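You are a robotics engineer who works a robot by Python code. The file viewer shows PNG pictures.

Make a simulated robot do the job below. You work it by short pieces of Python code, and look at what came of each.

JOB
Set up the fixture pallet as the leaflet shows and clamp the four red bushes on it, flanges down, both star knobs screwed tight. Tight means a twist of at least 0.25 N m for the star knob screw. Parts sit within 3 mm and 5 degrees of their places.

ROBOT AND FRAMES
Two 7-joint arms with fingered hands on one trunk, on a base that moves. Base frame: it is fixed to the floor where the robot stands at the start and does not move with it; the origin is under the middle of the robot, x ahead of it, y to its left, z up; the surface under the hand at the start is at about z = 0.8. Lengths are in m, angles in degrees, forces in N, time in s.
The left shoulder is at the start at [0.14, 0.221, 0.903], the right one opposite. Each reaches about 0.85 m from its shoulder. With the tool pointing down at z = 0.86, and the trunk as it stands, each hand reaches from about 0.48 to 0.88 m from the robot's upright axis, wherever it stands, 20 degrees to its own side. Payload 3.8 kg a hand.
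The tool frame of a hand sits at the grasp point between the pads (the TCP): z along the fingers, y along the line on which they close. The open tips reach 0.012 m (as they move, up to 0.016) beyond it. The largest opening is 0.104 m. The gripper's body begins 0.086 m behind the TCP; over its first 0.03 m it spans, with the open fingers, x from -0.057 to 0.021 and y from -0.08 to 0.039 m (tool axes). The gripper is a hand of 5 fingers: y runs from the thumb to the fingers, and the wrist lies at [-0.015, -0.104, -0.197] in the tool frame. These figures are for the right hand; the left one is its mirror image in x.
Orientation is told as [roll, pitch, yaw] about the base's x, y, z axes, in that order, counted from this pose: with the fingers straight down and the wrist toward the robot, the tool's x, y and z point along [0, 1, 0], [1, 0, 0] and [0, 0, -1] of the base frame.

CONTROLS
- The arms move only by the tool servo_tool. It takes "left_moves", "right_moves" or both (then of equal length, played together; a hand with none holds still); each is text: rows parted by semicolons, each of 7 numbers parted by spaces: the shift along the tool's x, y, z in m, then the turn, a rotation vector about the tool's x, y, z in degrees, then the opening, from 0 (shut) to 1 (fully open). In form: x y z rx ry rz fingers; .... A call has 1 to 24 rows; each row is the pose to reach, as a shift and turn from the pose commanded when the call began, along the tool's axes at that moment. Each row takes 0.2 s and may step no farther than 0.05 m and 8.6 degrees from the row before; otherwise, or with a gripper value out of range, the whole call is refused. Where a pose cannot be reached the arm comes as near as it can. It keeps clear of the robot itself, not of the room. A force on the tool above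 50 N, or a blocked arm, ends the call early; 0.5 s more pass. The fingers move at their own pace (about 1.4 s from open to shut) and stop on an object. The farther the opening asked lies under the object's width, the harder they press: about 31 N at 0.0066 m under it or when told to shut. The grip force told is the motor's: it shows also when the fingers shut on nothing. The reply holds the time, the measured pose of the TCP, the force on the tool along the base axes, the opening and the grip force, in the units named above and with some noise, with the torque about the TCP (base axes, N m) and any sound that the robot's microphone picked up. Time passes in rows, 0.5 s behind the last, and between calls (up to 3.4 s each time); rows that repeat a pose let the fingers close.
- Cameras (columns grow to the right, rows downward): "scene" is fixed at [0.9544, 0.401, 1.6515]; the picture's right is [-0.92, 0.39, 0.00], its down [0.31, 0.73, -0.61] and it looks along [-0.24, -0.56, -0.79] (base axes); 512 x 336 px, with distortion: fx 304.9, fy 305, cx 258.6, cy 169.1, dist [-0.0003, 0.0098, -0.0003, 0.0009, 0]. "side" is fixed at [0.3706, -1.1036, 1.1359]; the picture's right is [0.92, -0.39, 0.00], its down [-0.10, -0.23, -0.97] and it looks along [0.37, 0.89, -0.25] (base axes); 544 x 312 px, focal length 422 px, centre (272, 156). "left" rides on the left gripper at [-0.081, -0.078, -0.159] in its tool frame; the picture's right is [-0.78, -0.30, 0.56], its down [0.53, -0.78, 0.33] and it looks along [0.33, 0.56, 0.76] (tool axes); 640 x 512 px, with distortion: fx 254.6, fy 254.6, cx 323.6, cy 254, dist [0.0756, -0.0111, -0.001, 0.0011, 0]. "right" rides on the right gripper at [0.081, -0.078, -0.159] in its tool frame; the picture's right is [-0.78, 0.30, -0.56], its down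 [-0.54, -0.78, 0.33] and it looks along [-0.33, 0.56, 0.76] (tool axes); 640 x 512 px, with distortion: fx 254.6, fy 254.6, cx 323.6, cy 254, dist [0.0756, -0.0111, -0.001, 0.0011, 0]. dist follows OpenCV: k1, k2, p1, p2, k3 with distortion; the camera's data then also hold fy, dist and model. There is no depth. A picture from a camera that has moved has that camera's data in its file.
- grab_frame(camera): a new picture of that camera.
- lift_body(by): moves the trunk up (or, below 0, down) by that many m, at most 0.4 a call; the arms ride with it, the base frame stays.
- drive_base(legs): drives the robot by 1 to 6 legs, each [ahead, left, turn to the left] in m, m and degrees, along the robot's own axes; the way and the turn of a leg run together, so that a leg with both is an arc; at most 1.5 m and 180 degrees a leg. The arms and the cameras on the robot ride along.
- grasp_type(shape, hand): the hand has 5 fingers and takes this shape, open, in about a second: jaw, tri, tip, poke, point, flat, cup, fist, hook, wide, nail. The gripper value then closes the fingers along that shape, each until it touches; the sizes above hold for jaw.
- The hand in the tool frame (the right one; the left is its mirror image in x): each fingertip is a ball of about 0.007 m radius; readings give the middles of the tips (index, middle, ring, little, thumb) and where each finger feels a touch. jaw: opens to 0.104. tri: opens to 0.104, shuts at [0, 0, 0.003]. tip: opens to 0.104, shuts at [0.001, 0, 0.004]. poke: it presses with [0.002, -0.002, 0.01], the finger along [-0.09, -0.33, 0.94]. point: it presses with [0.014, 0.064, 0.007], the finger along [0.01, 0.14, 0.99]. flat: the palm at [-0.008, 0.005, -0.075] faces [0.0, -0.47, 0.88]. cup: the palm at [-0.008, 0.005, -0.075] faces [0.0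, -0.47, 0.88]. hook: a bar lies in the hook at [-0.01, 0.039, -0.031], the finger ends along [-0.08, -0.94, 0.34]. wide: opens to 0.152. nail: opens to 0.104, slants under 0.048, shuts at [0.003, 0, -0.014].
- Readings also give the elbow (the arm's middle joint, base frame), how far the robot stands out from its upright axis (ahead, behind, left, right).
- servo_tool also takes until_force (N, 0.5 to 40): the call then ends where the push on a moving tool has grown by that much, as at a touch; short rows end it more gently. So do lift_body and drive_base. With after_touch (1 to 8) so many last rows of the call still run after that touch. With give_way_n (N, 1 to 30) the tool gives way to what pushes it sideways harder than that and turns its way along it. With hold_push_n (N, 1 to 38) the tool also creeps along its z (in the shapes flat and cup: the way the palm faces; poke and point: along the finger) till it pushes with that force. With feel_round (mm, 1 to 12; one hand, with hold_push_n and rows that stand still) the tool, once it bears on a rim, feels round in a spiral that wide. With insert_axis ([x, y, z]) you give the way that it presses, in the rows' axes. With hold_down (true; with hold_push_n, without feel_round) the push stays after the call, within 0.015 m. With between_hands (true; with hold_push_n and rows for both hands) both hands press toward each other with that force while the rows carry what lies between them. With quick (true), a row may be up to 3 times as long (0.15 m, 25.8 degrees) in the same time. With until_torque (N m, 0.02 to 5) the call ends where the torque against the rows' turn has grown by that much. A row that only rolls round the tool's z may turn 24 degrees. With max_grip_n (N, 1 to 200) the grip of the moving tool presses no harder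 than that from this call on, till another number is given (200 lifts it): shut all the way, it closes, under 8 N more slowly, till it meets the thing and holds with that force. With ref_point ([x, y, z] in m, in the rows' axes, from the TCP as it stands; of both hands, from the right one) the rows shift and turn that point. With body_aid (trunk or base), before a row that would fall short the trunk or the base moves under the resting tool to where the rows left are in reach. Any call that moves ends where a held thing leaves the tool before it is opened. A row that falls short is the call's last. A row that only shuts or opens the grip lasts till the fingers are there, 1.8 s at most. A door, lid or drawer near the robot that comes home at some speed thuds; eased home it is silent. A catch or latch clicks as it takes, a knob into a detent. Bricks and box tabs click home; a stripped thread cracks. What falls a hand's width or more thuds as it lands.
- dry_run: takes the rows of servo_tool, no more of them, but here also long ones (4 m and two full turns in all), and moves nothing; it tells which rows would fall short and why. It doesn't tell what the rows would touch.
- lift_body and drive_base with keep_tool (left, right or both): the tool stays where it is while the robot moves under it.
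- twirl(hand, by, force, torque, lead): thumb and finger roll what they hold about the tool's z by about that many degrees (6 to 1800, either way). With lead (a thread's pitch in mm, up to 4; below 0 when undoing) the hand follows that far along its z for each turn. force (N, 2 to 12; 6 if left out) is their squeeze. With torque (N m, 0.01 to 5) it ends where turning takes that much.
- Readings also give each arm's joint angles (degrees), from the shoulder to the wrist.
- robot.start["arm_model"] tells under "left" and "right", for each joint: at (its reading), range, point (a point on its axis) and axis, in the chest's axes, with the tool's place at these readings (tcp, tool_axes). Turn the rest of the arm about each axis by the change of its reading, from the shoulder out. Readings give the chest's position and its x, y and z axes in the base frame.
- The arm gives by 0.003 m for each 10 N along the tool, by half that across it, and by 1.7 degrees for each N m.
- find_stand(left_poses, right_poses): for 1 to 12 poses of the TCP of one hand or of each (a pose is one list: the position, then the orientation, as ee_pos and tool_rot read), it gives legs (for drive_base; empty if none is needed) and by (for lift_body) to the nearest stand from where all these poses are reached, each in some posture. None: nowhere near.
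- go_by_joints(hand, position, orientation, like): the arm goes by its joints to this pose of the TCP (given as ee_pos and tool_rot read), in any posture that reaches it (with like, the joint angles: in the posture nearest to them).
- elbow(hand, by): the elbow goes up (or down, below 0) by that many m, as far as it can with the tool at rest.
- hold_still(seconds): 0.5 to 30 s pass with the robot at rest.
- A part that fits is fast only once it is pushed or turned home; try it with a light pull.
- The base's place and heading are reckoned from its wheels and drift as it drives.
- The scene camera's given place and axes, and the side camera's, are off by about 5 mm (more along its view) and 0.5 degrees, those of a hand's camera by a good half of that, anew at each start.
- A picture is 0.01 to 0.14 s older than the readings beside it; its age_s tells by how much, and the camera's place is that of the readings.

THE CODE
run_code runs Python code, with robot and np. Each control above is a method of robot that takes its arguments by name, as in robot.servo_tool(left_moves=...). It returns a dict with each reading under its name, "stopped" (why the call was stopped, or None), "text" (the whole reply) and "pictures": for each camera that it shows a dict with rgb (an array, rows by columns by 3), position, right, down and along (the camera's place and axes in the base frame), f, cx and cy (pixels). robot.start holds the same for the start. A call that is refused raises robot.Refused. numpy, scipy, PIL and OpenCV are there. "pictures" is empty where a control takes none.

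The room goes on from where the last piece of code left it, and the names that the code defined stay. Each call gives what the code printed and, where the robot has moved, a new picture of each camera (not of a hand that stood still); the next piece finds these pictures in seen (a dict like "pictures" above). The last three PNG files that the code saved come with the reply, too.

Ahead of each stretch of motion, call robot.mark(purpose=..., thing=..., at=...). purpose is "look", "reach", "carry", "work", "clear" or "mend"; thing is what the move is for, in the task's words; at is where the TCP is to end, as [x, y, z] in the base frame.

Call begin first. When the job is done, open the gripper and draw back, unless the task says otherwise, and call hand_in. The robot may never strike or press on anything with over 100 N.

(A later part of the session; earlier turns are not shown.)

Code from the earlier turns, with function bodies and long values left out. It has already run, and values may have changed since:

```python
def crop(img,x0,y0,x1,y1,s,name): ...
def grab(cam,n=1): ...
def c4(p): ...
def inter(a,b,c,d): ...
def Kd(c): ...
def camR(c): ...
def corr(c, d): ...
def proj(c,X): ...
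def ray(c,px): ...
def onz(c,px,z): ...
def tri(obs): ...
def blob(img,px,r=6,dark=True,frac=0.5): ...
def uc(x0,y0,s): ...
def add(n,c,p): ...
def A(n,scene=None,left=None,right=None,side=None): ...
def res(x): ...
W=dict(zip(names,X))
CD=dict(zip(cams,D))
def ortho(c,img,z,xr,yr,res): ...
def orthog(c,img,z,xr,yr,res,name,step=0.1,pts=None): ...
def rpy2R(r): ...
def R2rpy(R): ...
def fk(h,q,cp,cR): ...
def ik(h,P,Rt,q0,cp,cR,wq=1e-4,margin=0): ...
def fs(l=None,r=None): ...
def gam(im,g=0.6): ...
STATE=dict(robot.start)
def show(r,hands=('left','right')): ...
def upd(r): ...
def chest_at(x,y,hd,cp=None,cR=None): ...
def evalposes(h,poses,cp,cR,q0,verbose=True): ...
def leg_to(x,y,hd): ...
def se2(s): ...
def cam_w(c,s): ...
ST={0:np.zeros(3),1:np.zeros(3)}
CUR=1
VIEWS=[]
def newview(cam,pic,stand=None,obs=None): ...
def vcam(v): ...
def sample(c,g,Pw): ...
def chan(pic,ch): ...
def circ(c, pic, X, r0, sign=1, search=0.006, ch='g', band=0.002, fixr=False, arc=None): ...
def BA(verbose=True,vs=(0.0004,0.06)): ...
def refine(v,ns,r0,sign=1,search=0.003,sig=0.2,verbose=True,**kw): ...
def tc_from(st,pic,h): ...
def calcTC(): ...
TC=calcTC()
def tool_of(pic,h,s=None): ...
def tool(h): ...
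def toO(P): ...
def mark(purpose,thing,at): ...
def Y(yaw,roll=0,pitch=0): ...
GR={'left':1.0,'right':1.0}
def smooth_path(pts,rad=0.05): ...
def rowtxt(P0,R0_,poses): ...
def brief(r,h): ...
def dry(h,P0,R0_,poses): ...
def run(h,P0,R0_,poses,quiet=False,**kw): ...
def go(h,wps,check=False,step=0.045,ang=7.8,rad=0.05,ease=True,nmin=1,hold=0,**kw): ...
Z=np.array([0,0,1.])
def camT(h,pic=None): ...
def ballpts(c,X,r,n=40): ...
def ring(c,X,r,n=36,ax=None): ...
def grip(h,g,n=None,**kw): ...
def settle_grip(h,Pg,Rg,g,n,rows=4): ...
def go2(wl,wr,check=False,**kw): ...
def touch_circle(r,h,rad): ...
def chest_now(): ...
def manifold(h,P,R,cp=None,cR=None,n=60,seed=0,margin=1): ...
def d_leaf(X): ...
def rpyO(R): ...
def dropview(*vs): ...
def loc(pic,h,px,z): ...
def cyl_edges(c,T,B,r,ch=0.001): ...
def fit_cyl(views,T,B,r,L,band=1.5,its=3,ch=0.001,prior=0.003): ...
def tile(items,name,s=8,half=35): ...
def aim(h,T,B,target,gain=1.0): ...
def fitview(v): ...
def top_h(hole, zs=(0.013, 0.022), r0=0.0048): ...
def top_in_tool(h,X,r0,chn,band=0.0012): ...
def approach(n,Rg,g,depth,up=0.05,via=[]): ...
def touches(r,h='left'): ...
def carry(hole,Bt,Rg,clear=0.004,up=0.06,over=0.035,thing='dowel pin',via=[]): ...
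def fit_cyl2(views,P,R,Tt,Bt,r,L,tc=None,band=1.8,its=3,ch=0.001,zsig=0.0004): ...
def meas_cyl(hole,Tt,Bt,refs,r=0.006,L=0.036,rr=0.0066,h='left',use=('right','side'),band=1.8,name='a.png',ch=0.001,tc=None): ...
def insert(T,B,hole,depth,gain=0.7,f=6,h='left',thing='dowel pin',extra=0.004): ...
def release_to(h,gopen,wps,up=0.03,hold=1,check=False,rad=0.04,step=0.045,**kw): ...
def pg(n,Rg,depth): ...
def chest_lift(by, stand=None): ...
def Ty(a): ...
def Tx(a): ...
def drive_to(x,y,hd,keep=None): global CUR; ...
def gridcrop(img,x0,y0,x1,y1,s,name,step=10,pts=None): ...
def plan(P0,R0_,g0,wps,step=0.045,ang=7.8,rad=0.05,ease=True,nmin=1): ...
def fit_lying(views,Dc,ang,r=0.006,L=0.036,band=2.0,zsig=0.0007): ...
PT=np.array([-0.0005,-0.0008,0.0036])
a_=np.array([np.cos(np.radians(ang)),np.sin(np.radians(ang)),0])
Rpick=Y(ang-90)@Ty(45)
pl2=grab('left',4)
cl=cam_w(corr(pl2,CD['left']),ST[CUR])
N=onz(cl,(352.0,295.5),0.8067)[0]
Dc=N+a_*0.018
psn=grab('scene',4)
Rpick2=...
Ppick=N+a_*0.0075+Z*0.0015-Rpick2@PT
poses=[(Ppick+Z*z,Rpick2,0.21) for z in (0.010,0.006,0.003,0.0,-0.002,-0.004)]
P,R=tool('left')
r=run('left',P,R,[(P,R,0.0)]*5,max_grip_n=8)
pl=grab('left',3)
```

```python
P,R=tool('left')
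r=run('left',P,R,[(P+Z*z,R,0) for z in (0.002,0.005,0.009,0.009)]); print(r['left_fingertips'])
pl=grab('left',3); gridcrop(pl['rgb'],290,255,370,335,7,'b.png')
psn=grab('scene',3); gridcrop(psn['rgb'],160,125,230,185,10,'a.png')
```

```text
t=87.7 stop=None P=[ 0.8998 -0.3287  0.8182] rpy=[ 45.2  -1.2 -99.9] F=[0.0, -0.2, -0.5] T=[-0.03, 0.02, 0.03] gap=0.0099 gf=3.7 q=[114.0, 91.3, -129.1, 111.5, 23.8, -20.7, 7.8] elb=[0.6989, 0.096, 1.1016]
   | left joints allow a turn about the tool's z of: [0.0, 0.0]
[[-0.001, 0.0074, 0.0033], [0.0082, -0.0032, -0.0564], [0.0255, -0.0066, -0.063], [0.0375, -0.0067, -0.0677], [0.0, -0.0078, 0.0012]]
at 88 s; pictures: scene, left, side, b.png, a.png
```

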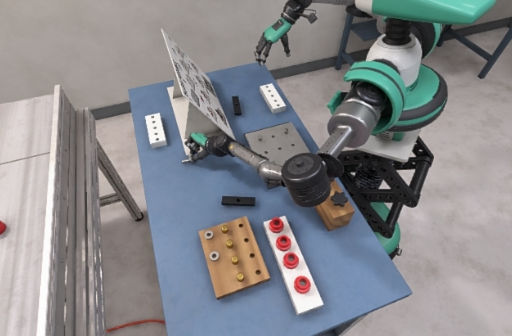

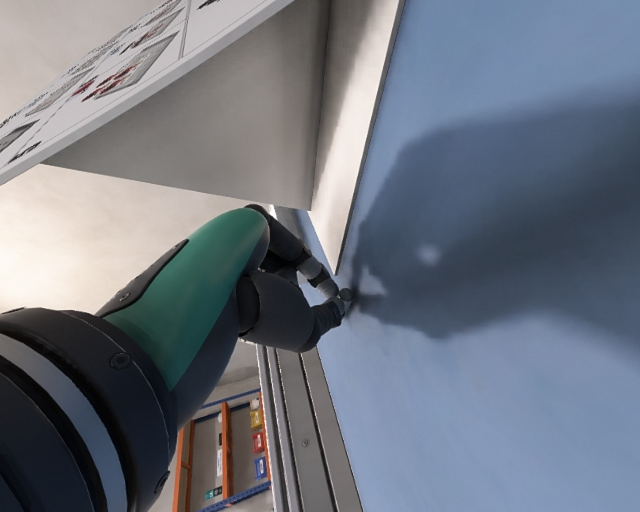

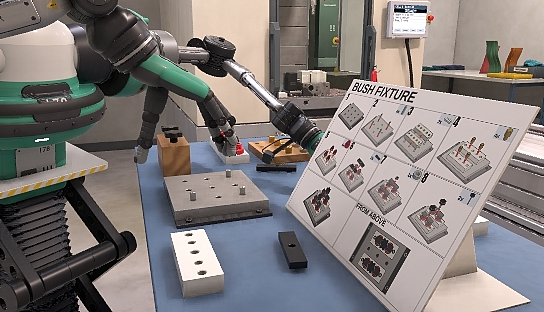

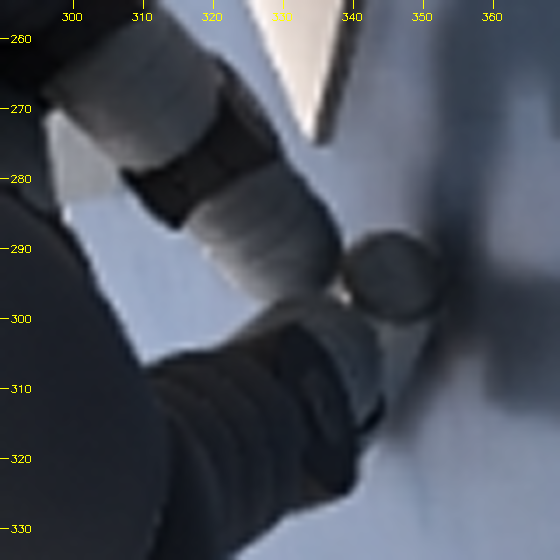

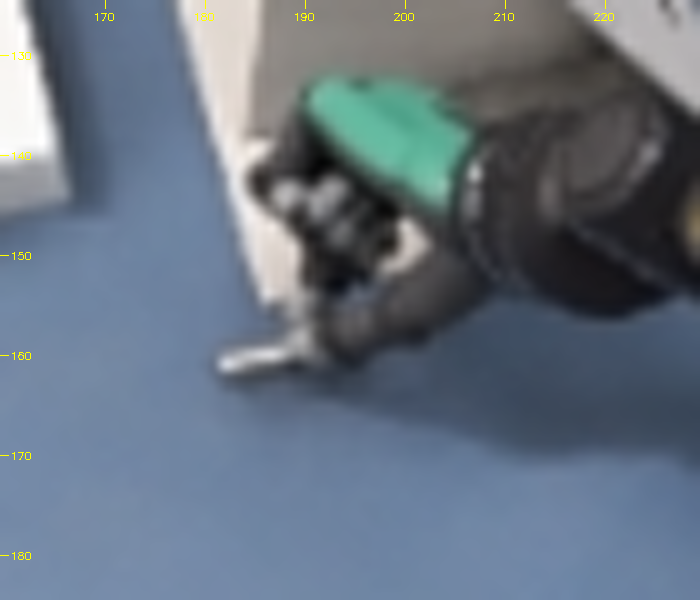

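```python
P,R=tool('left'); Rv=Y(-98.5)
Ph=np.array([0.916,-0.327,0.84])
mark('mend','fallen dowel pin',Ph)
wps=[(P+Z*0.02,R,0.15),(Ph,Rv,0.3)]
go('left',wps,check=True,step=0.015,ang=5.5)
r=go('left',wps,step=0.015,ang=5.5)
r=upd(robot.grasp_type(shape='nail',hand='left')); GR['left']=1.0; print(r['left_fingertips'])
r=grip('left',0.24)
pl=grab('left',4); psn=grab('scene',4); pr=grab('right',3); cl=cam_w(corr(pl,CD['left']),ST[CUR])
tile([(pl,cyl_edges(cl,Dc-a_*0.018,Dc+a_*0.018,0.006)[0])],'a.png',s=8,half=65)
gridcrop(pr['rgb'],190,0,300,110,8,'b.png')
```

```text
13 rows; every row is in reach
left fingertips at the last pose, as now bent (base frame): [[0.92, -0.32, 0.837], [0.93, -0.311, 0.896], [0.948, -0.311, 0.903], [0.96, -0.311, 0.908], [0.923, -0.306, 0.839]]
t=90.6 stop=None P=[ 0.9165 -0.3268  0.8393] rpy=[ -0.2   0.3 -98.6] F=[0.1, 0.0, 0.0] T=[0.02, 0.03, 0.03] gap=0.0301 gf=0.1 q=[110.0, 74.9, -115.8, 73.9, 129.9, -52.6, -60.7] elb=[0.7318, 0.0176, 1.1185]
   | left joints allow a turn about the tool's z of: [50.0, -210.0]
[[-0.0002, 0.0589, 0.0011], [0.0088, -0.0034, -0.0461], [0.025, -0.0074, -0.0555], [0.0361, -0.0087, -0.0625], [-0.0002, -0.059, 0.0011]]
t=94.0 stop=None P=[ 0.9166 -0.3267  0.8391] rpy=[ -0.2   0.3 -98.5] F=[0.3, -0.7, 0.1] T=[-0.02, 0.01, 0.02] gap=0.0238 gf=0.0 q=[110.0, 75.0, -115.8, 73.9, 129.8, -52.6, -60.6] elb=[0.7292, 0.0188, 1.1222]
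   | left_mean force: [0.01, -0.15, 0.08]
   | right_mean force: [0.01, 0.12, 0.0]
   | left joints allow a turn about the tool's z of: [50.0, -210.0]
   tips [[-0.0025, 0.0181, -0.0142], [0.0088, -0.0035, -0.0474], [0.025, -0.0074, -0.0555], [0.0359, -0.0084, -0.0622], [-0.002, -0.0199, -0.0149]]
at 94 s; pictures: scene, left, side, a.png, b.png
```

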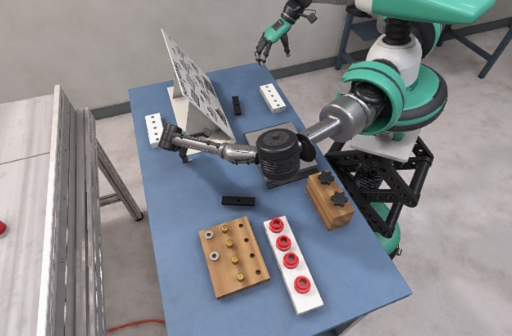

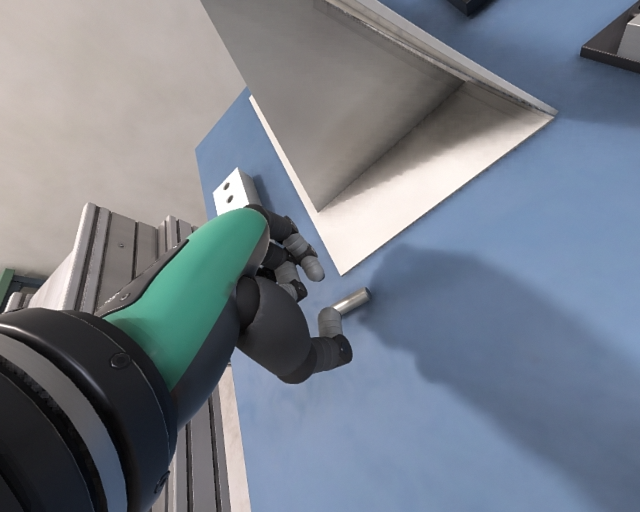

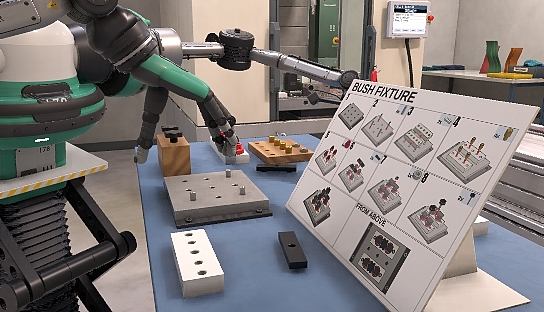

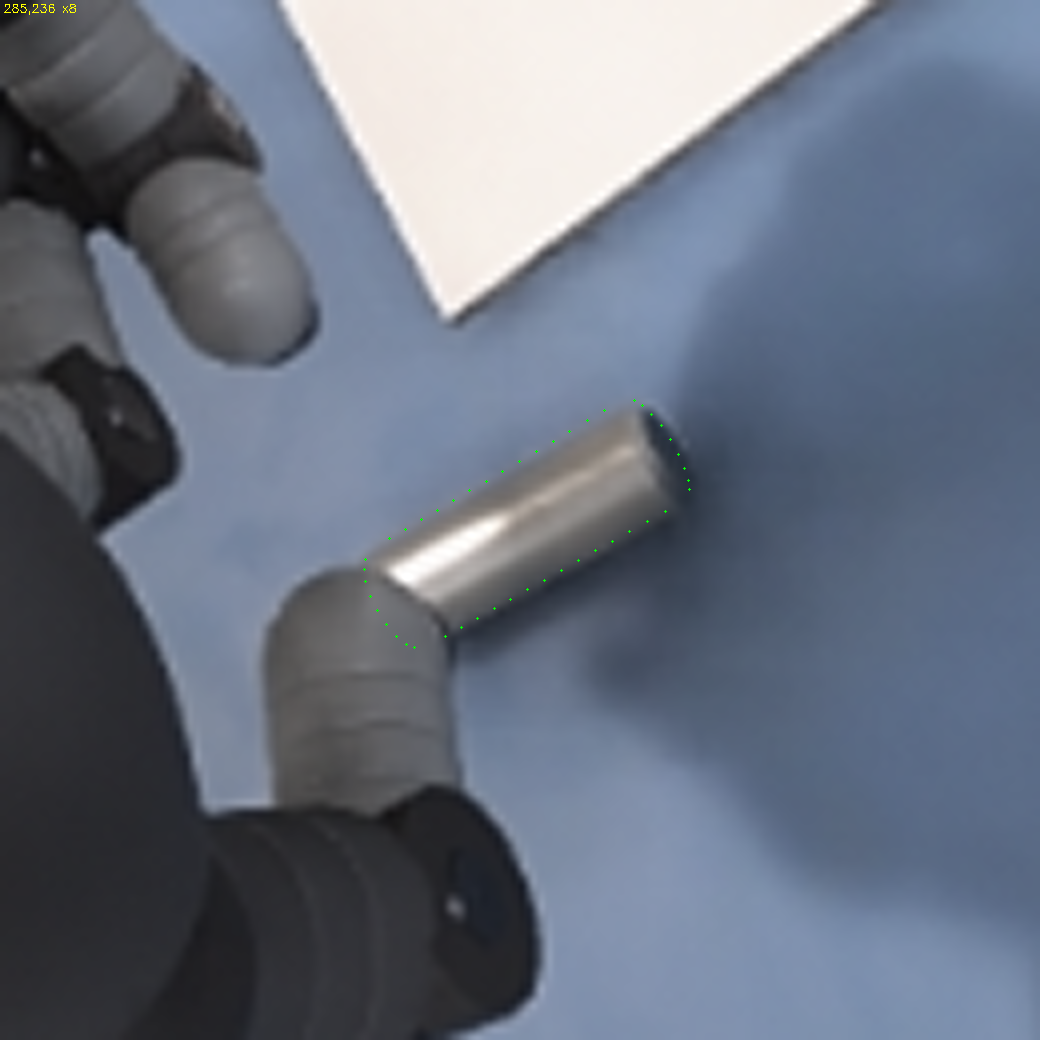

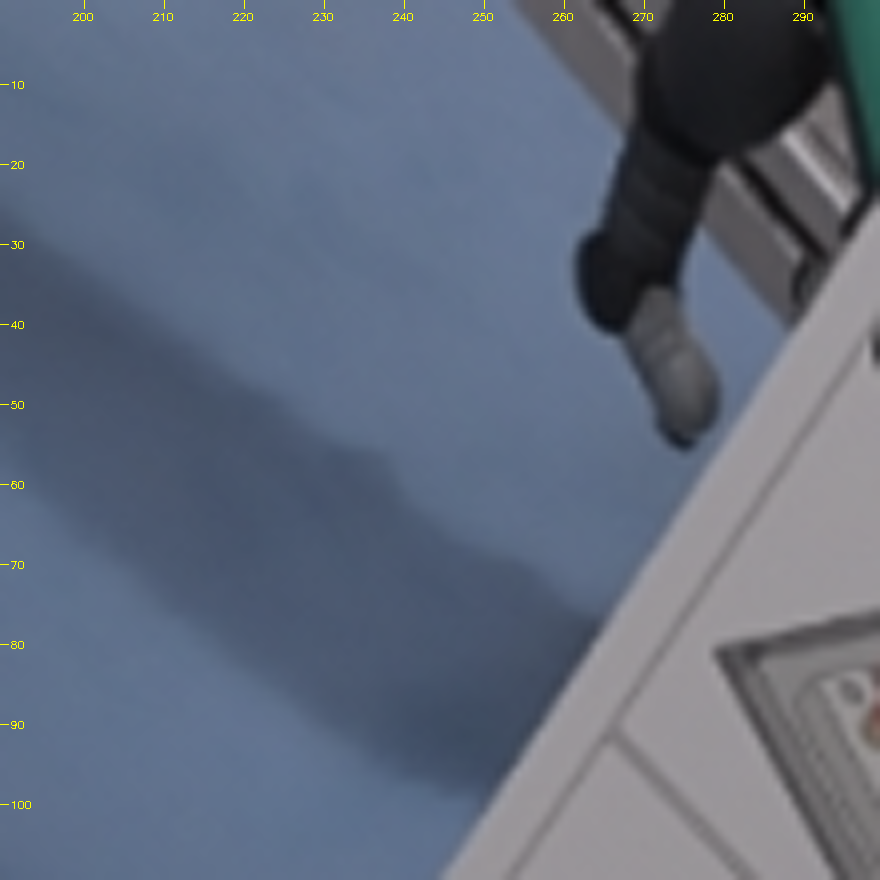

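```python
PN=np.array([-0.0025,-0.0009,-0.0145])
Dc=N+a_*0.018+np.array([0,0.0002,0]); Dc[2]=0.8
Pn=Dc+Z*0.0095-Rv@PN
mark('mend','fallen dowel pin',Pn)
r=go('left',[(Pn+Z*0.004,Rv,0.24)],step=0.012)
P,R=tool('left'); print((P-Pn)*1000)
Pc=Pn.copy(); Pc[2]=P[2]
r=run('left',P,R,[(Pc-Z*z,Rv,0.24) for z in (0.002,0.004,0.006,0.008,0.010)],until_force=2.0)
P,R=tool('left'); print((P-Pn)*1000, r['left_fingertips'])
r=run('left',P,R,[(P,R,0.0)]*7,max_grip_n=5,hold_push_n=3); print(r['left_fingertips'])
pl=grab('left',3); gridcrop(pl['rgb'],280,245,370,335,8,'a.png')
```

```text
t=95.5 stop=None P=[ 0.9175 -0.3322  0.8014] rpy=[  0.   -0.2 -98. ] F=[-0.4, -0.3, 0.2] T=[-0.02, 0.08, 0.01] gap=0.0242 gf=0.1 q=[103.2, 72.8, -114.9, 71.5, 134.0, -47.5, -65.1] elb=[0.7341, 0.0092, 1.1083]
   | left joints allow a turn about the tool's z of: [50.0, -30.0]
[ 1.3114 -1.9228  6.3508]
t=97.1 stop=stopped in row 5 (left hand): the force on the tool changed by as much as was asked; the commanded pose now lies on the row's line, as far along as the tool got P=[ 0.9152 -0.3295  0.7927] rpy=[  0.1  -0.2 -98.4] F=[-0.7, 0.7, 0.7] T=[-0.02, -0.02, -0.01] gap=0.025 gf=0.1 q=[101.7, 72.7, -114.3, 71.1, 134.8, -47.2, -66.7] elb=[0.734, 0.0062, 1.1072]
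   | left_touch: [[-0.0063, 0.0158, -0.0065], -, -, -, [-0.0019, -0.0201, -0.0072]]
   | left joints allow a turn about the tool's z of: [50.0, -30.0]
   | stopped in row 5 (left hand): the force on the tool changed by as much as was asked; the commanded pose now lies on the row's line, as far along as the tool got
[-0.9985  0.7694 -2.2918] [[-0.0023, 0.0195, -0.0141], [0.009, -0.0039, -0.0464], [0.025, -0.0074, -0.0555], [0.0359, -0.0084, -0.0622], [-0.002, -0.0199, -0.0149]]
t=99.2 stop=None P=[ 0.9149 -0.3299  0.7925] rpy=[  0.1  -0.3 -98.4] F=[-0.8, -0.7, 3.0] T=[0.0, -0.01, 0.0] gap=0.0073 gf=4.7 q=[101.5, 72.6, -114.2, 70.9, 135.0, -47.1, -66.8] elb=[0.734, 0.0062, 1.1072]
   | left_mean force: [-0.21, -0.72, 2.59]
   | left_touch: [[-0.0054, 0.0069, -0.0121], -, -, -, [-0.0025, -0.0063, -0.014]]
   | right_mean force: [-0.21, -0.02, 0.11]
   | left joints allow a turn about the tool's z of: [50.0, -30.0]
[[-0.0049, 0.009, -0.014], [0.009, -0.0039, -0.0555], [0.0246, -0.0068, -0.0634], [0.0362, -0.0071, -0.0682], [-0.003, -0.0132, -0.0153]]
at 99 s; pictures: scene, left, side, a.png
```

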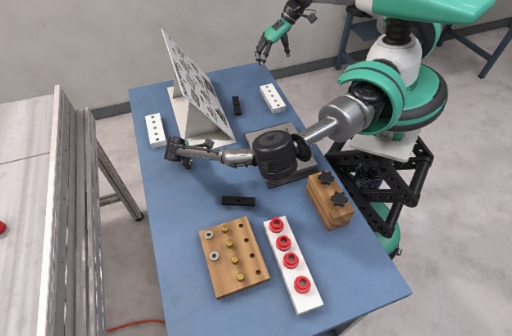

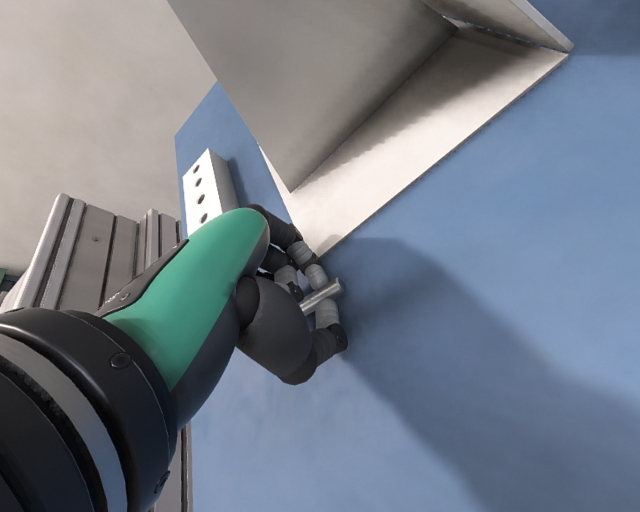

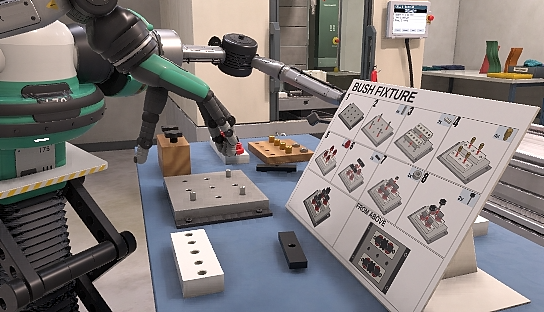

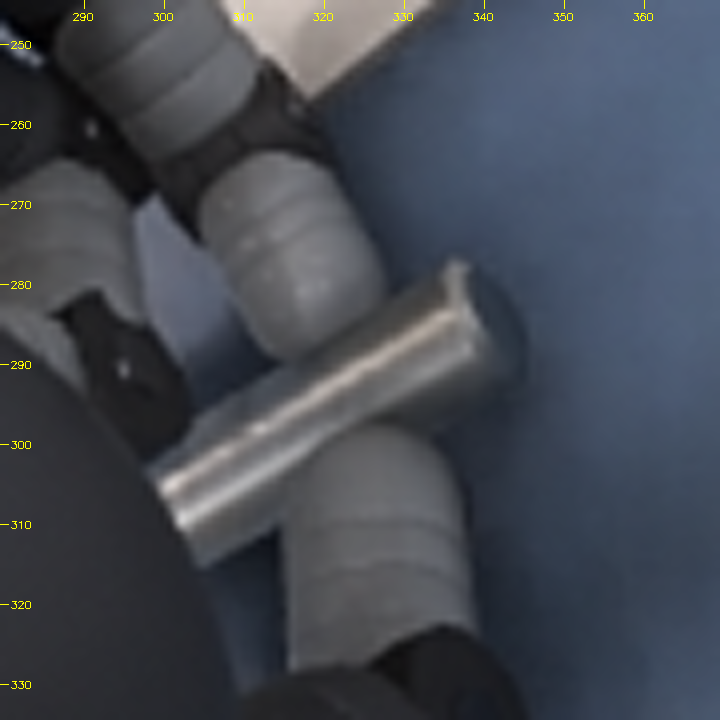

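```python
P,R=tool('left')
r=run('left',P,R,[(P+Z*z,R,0) for z in (0.004,0.012,0.018)]); print(r['left_fingertips'])
pl=grab('left',3); gridcrop(pl['rgb'],280,245,370,335,8,'a.png')
```

```text
t=100.1 stop=None P=[ 0.9168 -0.3301  0.8084] rpy=[  0.1  -0.3 -98.3] F=[0.1, -0.2, -0.7] T=[0.01, -0.01, 0.04] gap=0.0069 gf=4.2 q=[103.5, 73.6, -113.6, 72.3, 132.7, -48.7, -64.4] elb=[0.7317, 0.0164, 1.1101]
   | left_touch: [[-0.0029, 0.0049, -0.015], -, -, -, [-0.0034, -0.0069, -0.0141]]
   | left joints allow a turn about the tool's z of: [50.0, -30.0]
[[-0.0049, 0.009, -0.014], [0.0096, -0.0034, -0.0568], [0.0254, -0.0056, -0.0645], [0.037, -0.0061, -0.0695], [-0.003, -0.0132, -0.0153]]
at 100 s; pictures: scene, left, side, a.png
```

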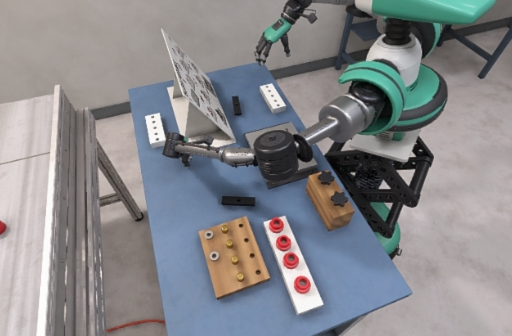

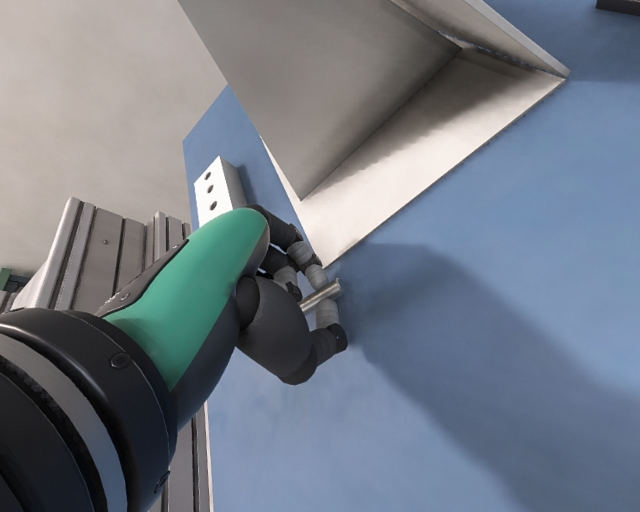

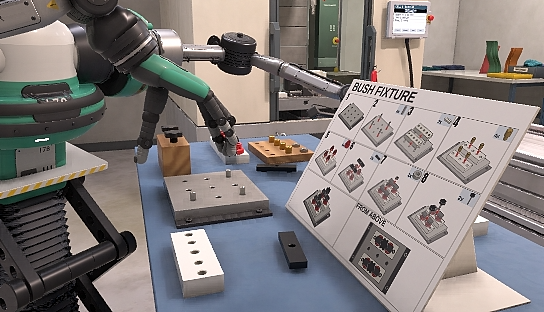

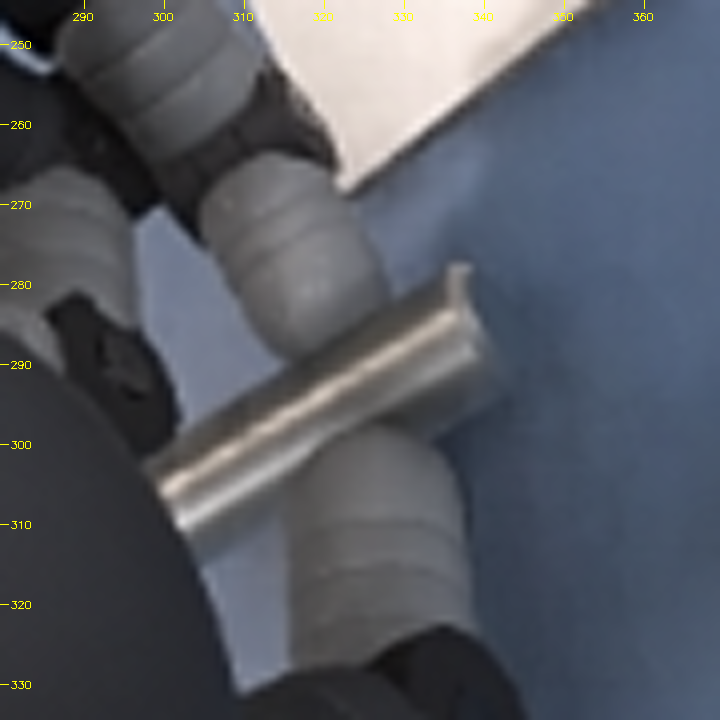

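```python
ct=camT('left')
def inhand(px,z): return onz(ct,px,z)[0]
Nt=inhand((339.0,285.3),-0.0143); print('near end in tool',Nt)
tile([(pl,cyl_edges(ct,Nt,Nt+0.036*np.array([1,0.0,0]),0.006)[0])],'a.png',s=10,half=35)
for n in ['barA','barA_c0','barA_c1','barA_c2','barA_c3']: print(n,W[n])
ub_=(W['barA_c1']+W['barA_c2']-W['barA_c0']-W['barA_c3']); ub_[2]=0; Lb=np.linalg.norm(ub_)/2; ub_/=np.linalg.norm(ub_); angb=np.degrees(np.arctan2(ub_[1],ub_[0])); print(Lb,angb)
End=W['barA']-ub_*Lb/2
cp,cR=chest_now(); q=np.array(STATE['left_joint angles'])
for nm,P_,R_ in [('lay',End-Z*0.008,Y(angb-90)),('pick',End+Z*0.008-ub_*0.009,Y(angb-90)@Ty(45)),('up',End+Z*0.08,Y(angb-90)@Ty(30)),('mid',np.array([0.66,-0.13,0.9]),Y(-115)),('place',W['h00']+Z*0.03,Y(-115)@Ty(-45))]:
    q,e=ik('left',P_,R_,q,cp,cR,margin=2); pts=fk('left',q,cp,cR)[2]
    print('  ',nm,'e %.1f'%(e*1000),np.round(q),'elbow',np.round(pts[3],2),'wrist',np.round(pts[5],2),'d %.3f'%np.linalg.norm(pts[5]-pts[1]),'cam',np.round(P_+R_@TC['left'][0],3))
```

```text
near end in tool [-0.0182 -0.0029 -0.0143]
barA [ 0.8088 -0.0964  0.8166]
barA_c0 [ 0.7537 -0.0849  0.8161]
barA_c1 [ 0.85   -0.132   0.8172]
barA_c2 [ 0.8638 -0.1082  0.8156]
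barA_c3 [ 0.7656 -0.0607  0.817 ]
0.10812622050919149 -25.916502468354498
   lay e 0.0 [  91.  125. -104.  112.  127.  -63.  -91.] elbow [0.58 0.2  1.13] wrist [0.82 0.01 1.01] d 0.396 cam [0.721 0.033 0.968]
   pick e 11.2 [  80.  145. -114.  130.  162.  -27. -161.] elbow [0.48 0.22 1.18] wrist [0.69 0.07 0.98] d 0.316 cam [0.633 0.076 0.88 ]
   up e 12.3 [  69.  145.  -90.  129.  155.  -41. -127.] elbow [0.5  0.2  1.23] wrist [0.74 0.05 1.07] d 0.323 cam [0.659 0.063 0.994]
   mid e 0.0 [ 52. 142. -70. 139. 154. -45. -93.] elbow [0.54 0.16 1.28] wrist [ 0.72 -0.04  1.1 ] d 0.273 cam [ 0.619 -0.025  1.06 ]
   place e 0.0 [ 35. 111. -61. 130. 151. -59. -59.] elbow [0.67 0.11 1.19] wrist [ 0.73 -0.14  0.99] d 0.316 cam [ 0.629 -0.119  1.028]
at 100 s; pictures: a.png
```

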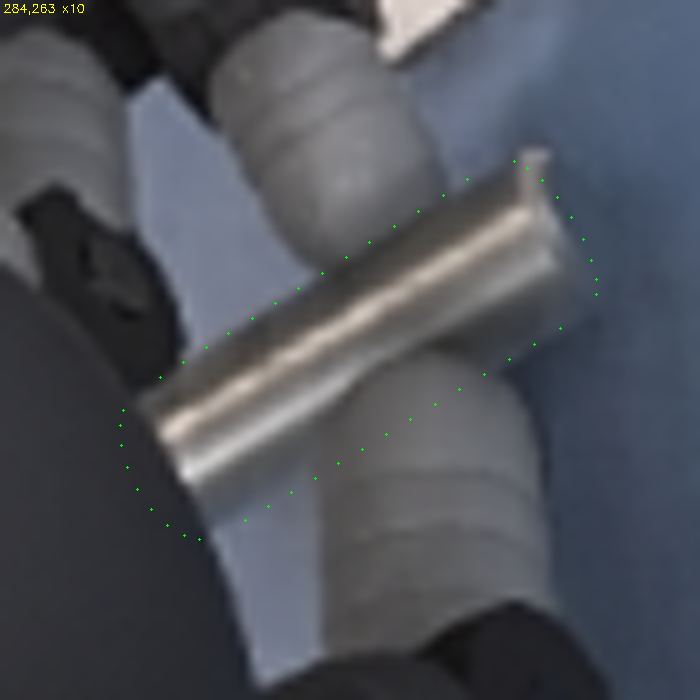

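```python
nb=np.array([ub_[1],-ub_[0],0]); print(nb, 'half width',(W['barA']-W['barA_c0'])@(-nb),(W['barA']-W['barA_c1'])@(-nb),(W['barA']-W['barA_c2'])@(-nb),(W['barA']-W['barA_c3'])@(-nb))
E=W['barA']+ub_*0.029+nb*0.0135
q=np.array(STATE['left_joint angles'])
seq=[('lay',E-Z*0.008,Y(angb)),('pick',E+Z*0.008+nb*0.009,Y(angb)@Ty(45)),('up',E+Z*0.07,Y(angb-15)@Ty(30)),('mid',np.array([0.72,-0.16,0.9]),Y(-75)@Ty(-5)),('mid',np.array([0.62,-0.16,0.9]),Y(-100)@Ty(-35)),('place',W['h00']+Z*0.03,Y(-115)@Ty(-45))]
for nm,P_,R_ in seq:
    q,e=ik('left',P_,R_,q,cp,cR,margin=2); pts=fk('left',q,cp,cR)[2]
    print('  ',nm,'e %.1f'%(e*1000),np.round(q),'elbow',np.round(pts[3],2),'wrist',np.round(pts[5],2),'d %.3f'%np.linalg.norm(pts[5]-pts[1]),'cam',np.round(P_+R_@TC['left'][0],3))
P,R=tool('left')
go('left',[(P+Z*0.04,None,0),(E+Z*0.03,Y(angb),0),(E-Z*0.008,Y(angb),0),(E+Z*0.05,Y(angb),0),(seq[1][1],seq[1][2],0)]+[(p,r_,0) for _,p,r_ in seq[2:]],check=True);
```

```text
[-0.4371 -0.8994  0.    ] half width 0.013807701460766604 0.014017235380400209 -0.013412559929257273 -0.013203026009623668
   lay e 0.0 [ 108.  128. -116.  131.   46.  -50.   47.] elbow [0.56 0.2  1.08] wrist [ 0.74 -0.06  1.01] d 0.315 cam [ 0.723 -0.16   0.968]
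   pick e 0.0 [ 103.   96. -121.  134.   20.  -97.   62.] elbow [0.69 0.11 1.1 ] wrist [ 0.67 -0.2   0.97] d 0.300 cam [ 0.68  -0.248  0.88 ]
   up e 1.4 [ 107.  122. -107.  142.   35.  -72.   33.] elbow [0.59 0.19 1.09] wrist [ 0.7  -0.12  1.07] d 0.260 cam [ 0.672 -0.183  0.984]
   mid e 0.0 [ 127.  138. -108.  138.   93.  -71.  -17.] elbow [0.53 0.2  1.02] wrist [ 0.72 -0.05  1.1 ] d 0.279 cam [ 0.635 -0.102  1.066]
   mid e 0.0 [ 123.  127. -115.  129.  123.  -82.  -30.] elbow [0.57 0.19 1.04] wrist [ 0.76 -0.08  1.05] d 0.322 cam [ 0.658 -0.087  1.077]
   place e 0.0 [ 118.  114. -129.  130.  127.  -77.  -37.] elbow [0.62 0.17 1.07] wrist [ 0.73 -0.14  0.99] d 0.316 cam [ 0.629 -0.119  1.028]
36 rows; left hand would fall short: row 14, 15, 16 (row 14: joint 4 at its end (1 is at the shoulder); short by 0.018 m and 8.0 degrees; another posture of the arm reaches the last pose; with body_aid the robot looks for a place from which the rows are in reach)
left fingertips at the last pose, as now bent (base frame): [[0.551, -0.167, 0.873], [0.592, -0.172, 0.894], [0.608, -0.177, 0.888], [0.62, -0.182, 0.883], [0.562, -0.147, 0.873]]
at 100 s; pictures: scene, side
```

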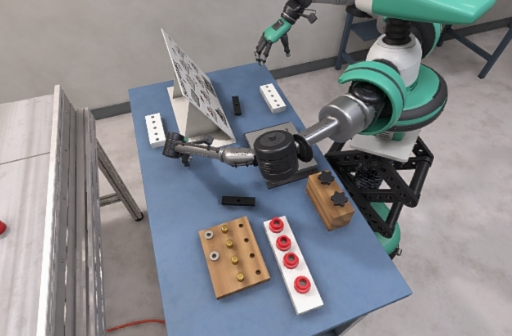

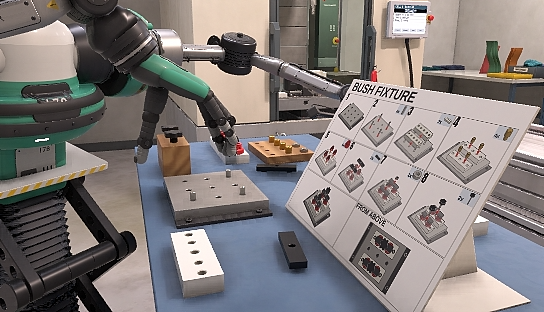

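```python
Nt=np.array([-0.0183,-0.0022,-0.0143]); Rl=Y(angb)
Nw=E+nb*0.0135+Z*0.006; Nw[2]=0.8163+0.006
Pl=Nw-Rl@Nt
P,R=tool('left')
mark('mend','fallen dowel pin',Pl)
wps=[(P+Z*0.035+[0,0.01,0],R,0),(Pl+Z*0.04,Rl,0),(Pl+Z*0.005,Rl,0)]
r=go('left',wps,step=0.025,ang=6,rad=0.025); print(r['left_fingertips'])
pl=grab('left',4); cl=cam_w(corr(pl,CD['left']),ST[CUR]); P,R=tool('left')
o=circ(cl,pl,W['barA'],0.0066,search=0.003); print(o and ((o[0]-W['barA'])*1000,o[1:]))
edge=np.array([E+ub_*s for s in np.linspace(-0.08,0.025,22)]); edge[:,2]=0.8163
Nn=P+R@Nt
tile([(pl,np.vstack([cyl_edges(cl,Nn,Nn+0.036*R[:,0],0.006)[0],proj(cl,edge)[8:]]))],'a.png',s=8,half=60)
print('overhang',(Nn-E)@nb,'height',Nn[2]-0.8223)
```

```text
t=104.0 stop=None P=[ 0.8349 -0.1161  0.8162] rpy=[  0.2   0.2 -26.5] F=[0.2, 0.6, -1.4] T=[-0.02, 0.02, 0.02] gap=0.0069 gf=4.8 q=[108.0, 128.3, -114.2, 130.1, 49.1, -50.4, 44.3] elb=[0.5549, 0.2124, 1.0826]
   | left_touch: [[-0.0028, 0.0034, -0.0146], -, -, -, [-0.0033, -0.0076, -0.012]]
   | left joints allow a turn about the tool's z of: [210.0, -120.0]
[[-0.0049, 0.009, -0.014], [0.0096, -0.0034, -0.0568], [0.0254, -0.0056, -0.0645], [0.037, -0.0061, -0.0695], [-0.003, -0.0132, -0.0153]]
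(array([-0.8909,  1.7091,  0.    ]), (np.float64(0.005895892095476084), np.float64(0.39829321096252723), np.float64(0.8125)))
overhang 0.011241751714774366 height 0.008126415376555896
at 104 s; pictures: scene, left, side, a.png
```

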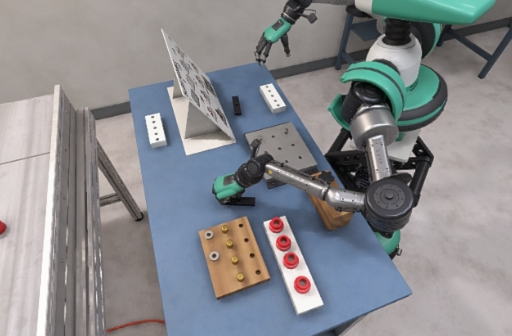

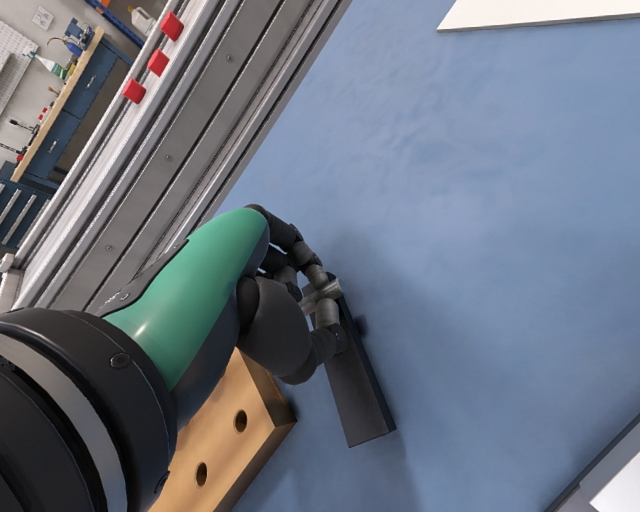

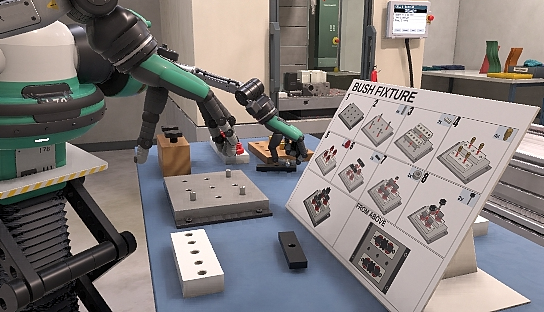

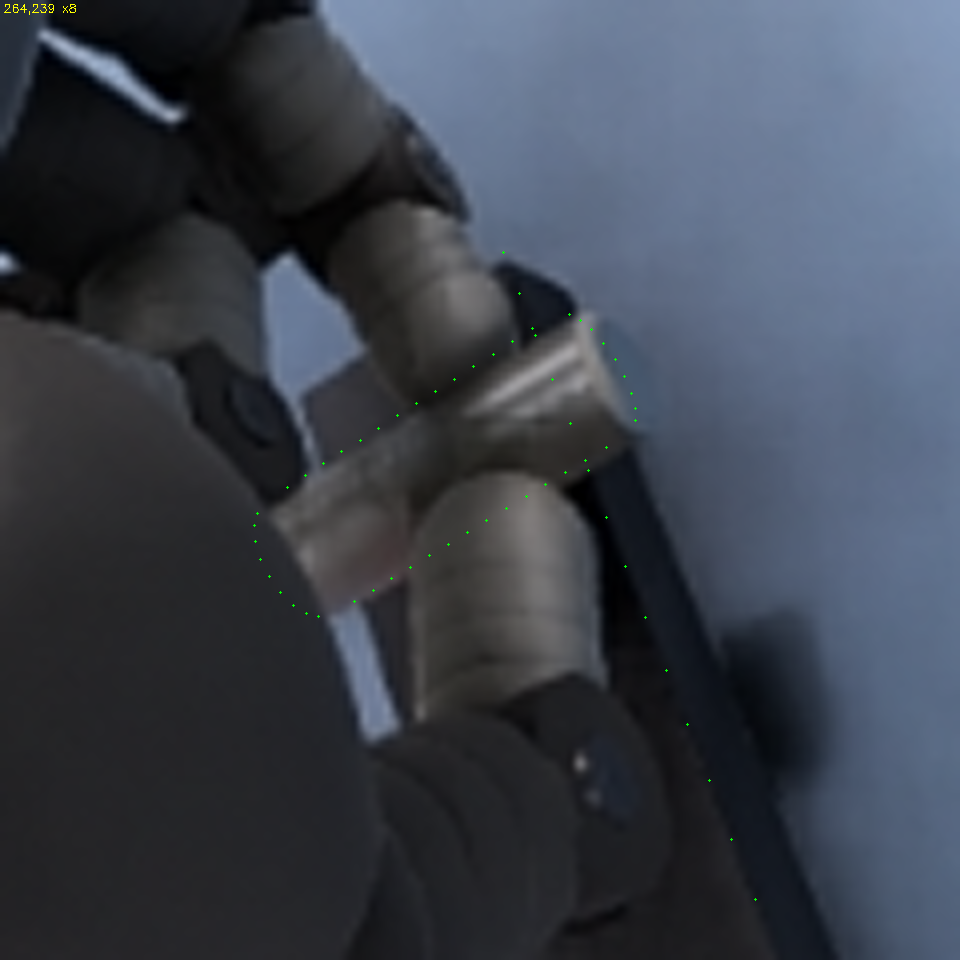

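```python
P,R=tool('left'); Pd=P+nb*0.0013
r=run('left',P,R,[(Pd-Z*z,R,0) for z in (0.003,0.0055,0.0075,0.009,0.0105,0.012)],until_force=1.3); print(r['left_fingertips'])
P,R=tool('left'); print('height',(P+R@Nt)[2]-0.8223,'overhang',(P+R@Nt-E)@nb+0.0008)
pl=grab('left',3); gridcrop(pl['rgb'],280,245,370,335,8,'a.png')
```

```text
t=105.2 stop=stopped in row 4 (left hand): the force on the tool changed by as much as was asked; the commanded pose now lies on the row's line, as far along as the tool got P=[ 0.8341 -0.1183  0.81  ] rpy=[  0.2   0.  -26.5] F=[-0.1, 0.3, -0.8] T=[-0.05, -0.03, -0.02] gap=0.0069 gf=5.2 q=[107.9, 127.9, -115.1, 129.9, 48.0, -49.7, 45.2] elb=[0.5607, 0.2126, 1.0825]
   | left_touch: [[-0.0031, 0.0046, -0.0135], -, -, -, [-0.0033, -0.0083, -0.0123]]
   | left joints allow a turn about the tool's z of: [210.0, -120.0]
   | stopped in row 4 (left hand): the force on the tool changed by as much as was asked; the commanded pose now lies on the row's line, as far along as the tool got
[[-0.0049, 0.009, -0.014], [0.0096, -0.0034, -0.0568], [0.0254, -0.0056, -0.0645], [0.037, -0.0061, -0.0695], [-0.003, -0.0132, -0.0153]]
height 0.0019532459589357565 overhang 0.014319651901960991
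at 105 s; pictures: scene, left, side, a.png
```

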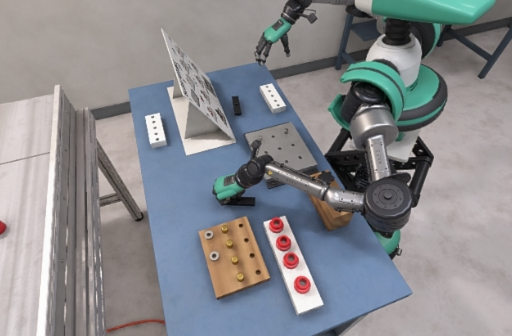

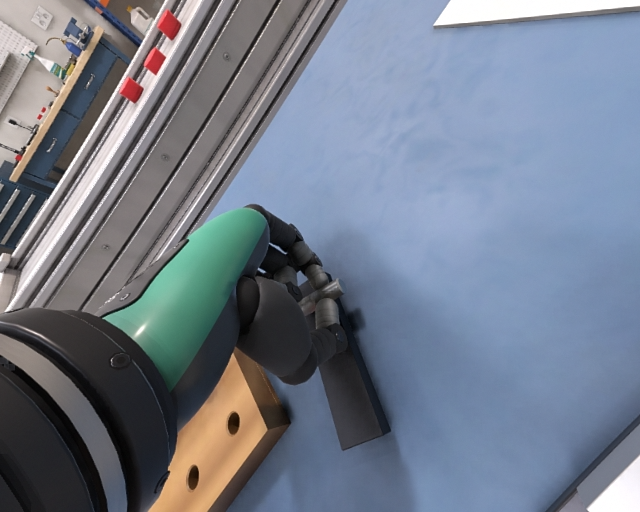

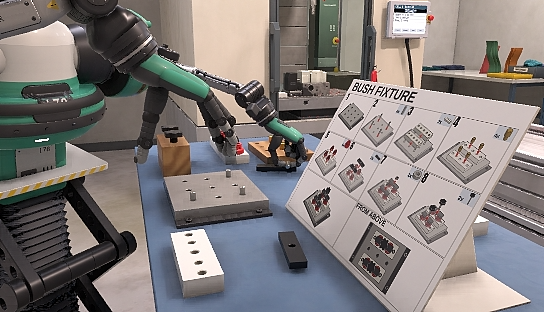

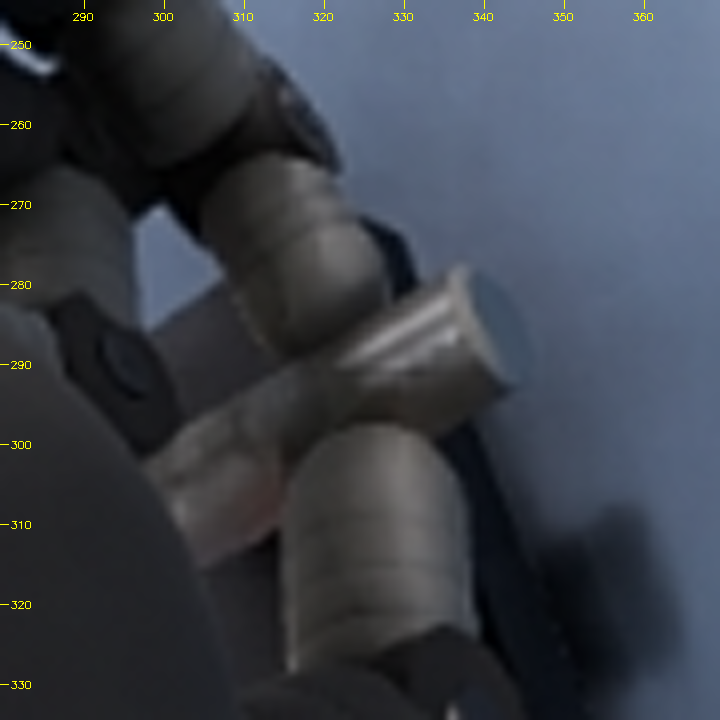

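```python
P,R=tool('left'); Pd=P-nb*0.0012-Z*0.002
r=run('left',P,R,[(P-nb*0.0012-Z*0.001,R,0),(Pd,R,0),(Pd,R,0.08),(Pd,R,0.11),(Pd,R,0.14),(Pd,R,0.17),(Pd,R,0.17)]); print(r['left_fingertips'])
pl=grab('left',3); gridcrop(pl['rgb'],280,245,370,335,8,'a.png')
```

```text
t=107.3 stop=None P=[ 0.833  -0.1154  0.809 ] rpy=[  0.2   0.  -26.6] F=[0.4, 0.0, 3.3] T=[-0.01, -0.02, 0.0] gap=0.0205 gf=4.5 q=[107.6, 128.2, -115.3, 129.8, 47.9, -49.2, 45.1] elb=[0.5578, 0.2129, 1.08]
   | left_mean force: [-0.52, -0.3, 3.88]
   | left_touch: [[-0.0053, 0.0182, -0.0074], -, -, -, [-0.0021, -0.0189, -0.007]]
   | right_mean force: [-0.23, 0.05, -0.24]
   | left joints allow a turn about the tool's z of: [210.0, -120.0]
[[-0.003, 0.0157, -0.0141], [0.0077, -0.0038, -0.0484], [0.0246, -0.0085, -0.0556], [0.0362, -0.0087, -0.0634], [-0.0024, -0.0193, -0.0148]]
at 107 s; pictures: scene, left, side, a.png
```

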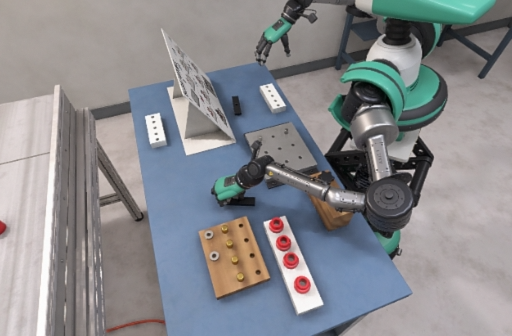

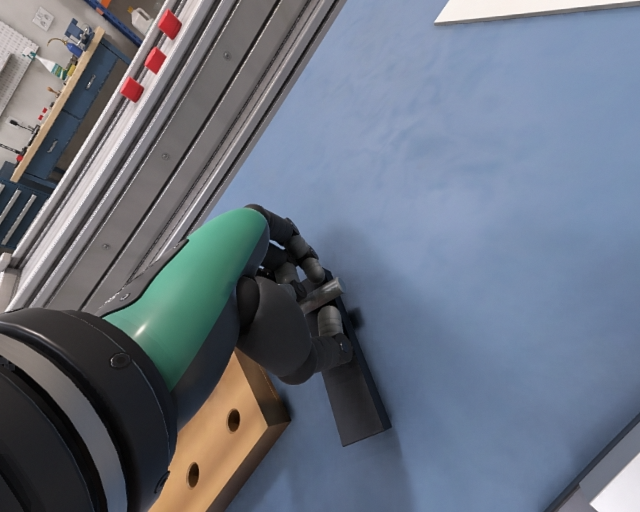

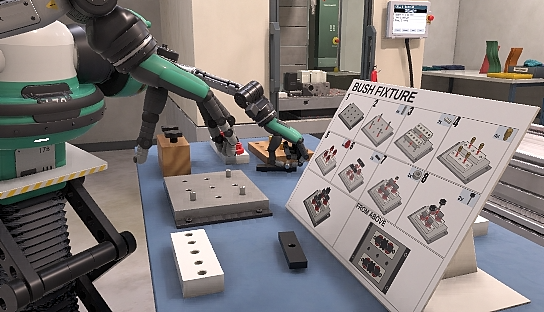

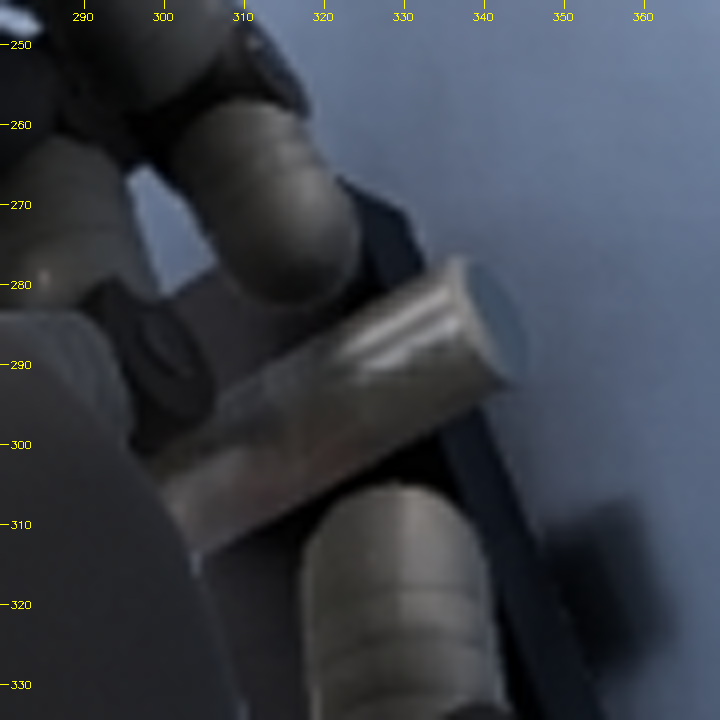

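```python
P,R=tool('left'); pl_a=pl; cl_a=cam_w(corr(pl,CD['left']),ST[CUR])
N=onz(cl_a,(341.2,284.7),0.8223)[0]; print('near end',N,'overhang',(N-E)@nb)
r=run('left',P,R,[(P+Z*z,R,0.17) for z in (0.002,0.005,0.012,0.022,0.033,0.041,0.045)])
r=upd(robot.grasp_type(shape='tip',hand='left')); GR['left']=1.0
a_=-nb; Rpick=Y(angb)@Ty(45); Ppick=N+a_*0.0065-Rpick@PT
P,R=tool('left')
wps=[(Ppick+Z*0.035+nb*0.004,Rpick,0.23),(Ppick+Z*0.018,Rpick,0.23)]
go('left',wps,check=True,step=0.015,ang=6,rad=0.01)
pl=grab('left',3); cl=cam_w(corr(pl,CD['left']),ST[CUR])
tile([(pl,cyl_edges(cl,N,N+a_*0.036,0.006)[0])],'a.png',s=10,half=35)
```

```text
near end [ 0.8216 -0.1316  0.8223] overhang 0.01262720499659279
t=108.3 stop=stopped in row 3 (left hand): the held thing left the tool; the commanded pose is now the measured one P=[ 0.8347 -0.1157  0.8105] rpy=[  0.2   0.1 -26.6] F=[-0.1, -0.1, -0.2] T=[-0.02, 0.04, 0.0] gap=0.0178 gf=0.0 q=[107.2, 128.2, -114.6, 130.0, 48.3, -49.3, 45.0] elb=[0.5568, 0.2138, 1.0838]
   | left joints allow a turn about the tool's z of: [210.0, -120.0]
   | stopped in row 3 (left hand): the held thing left the tool; the commanded pose is now the measured one
12 rows; every row is in reach
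left fingertips at the last pose, as now bent (base frame): [[0.88, -0.14, 0.841], [0.811, -0.139, 0.881], [0.811, -0.133, 0.9], [0.811, -0.129, 0.912], [0.772, -0.091, 0.841]]
at 110 s; pictures: scene, left, side, a.png
```

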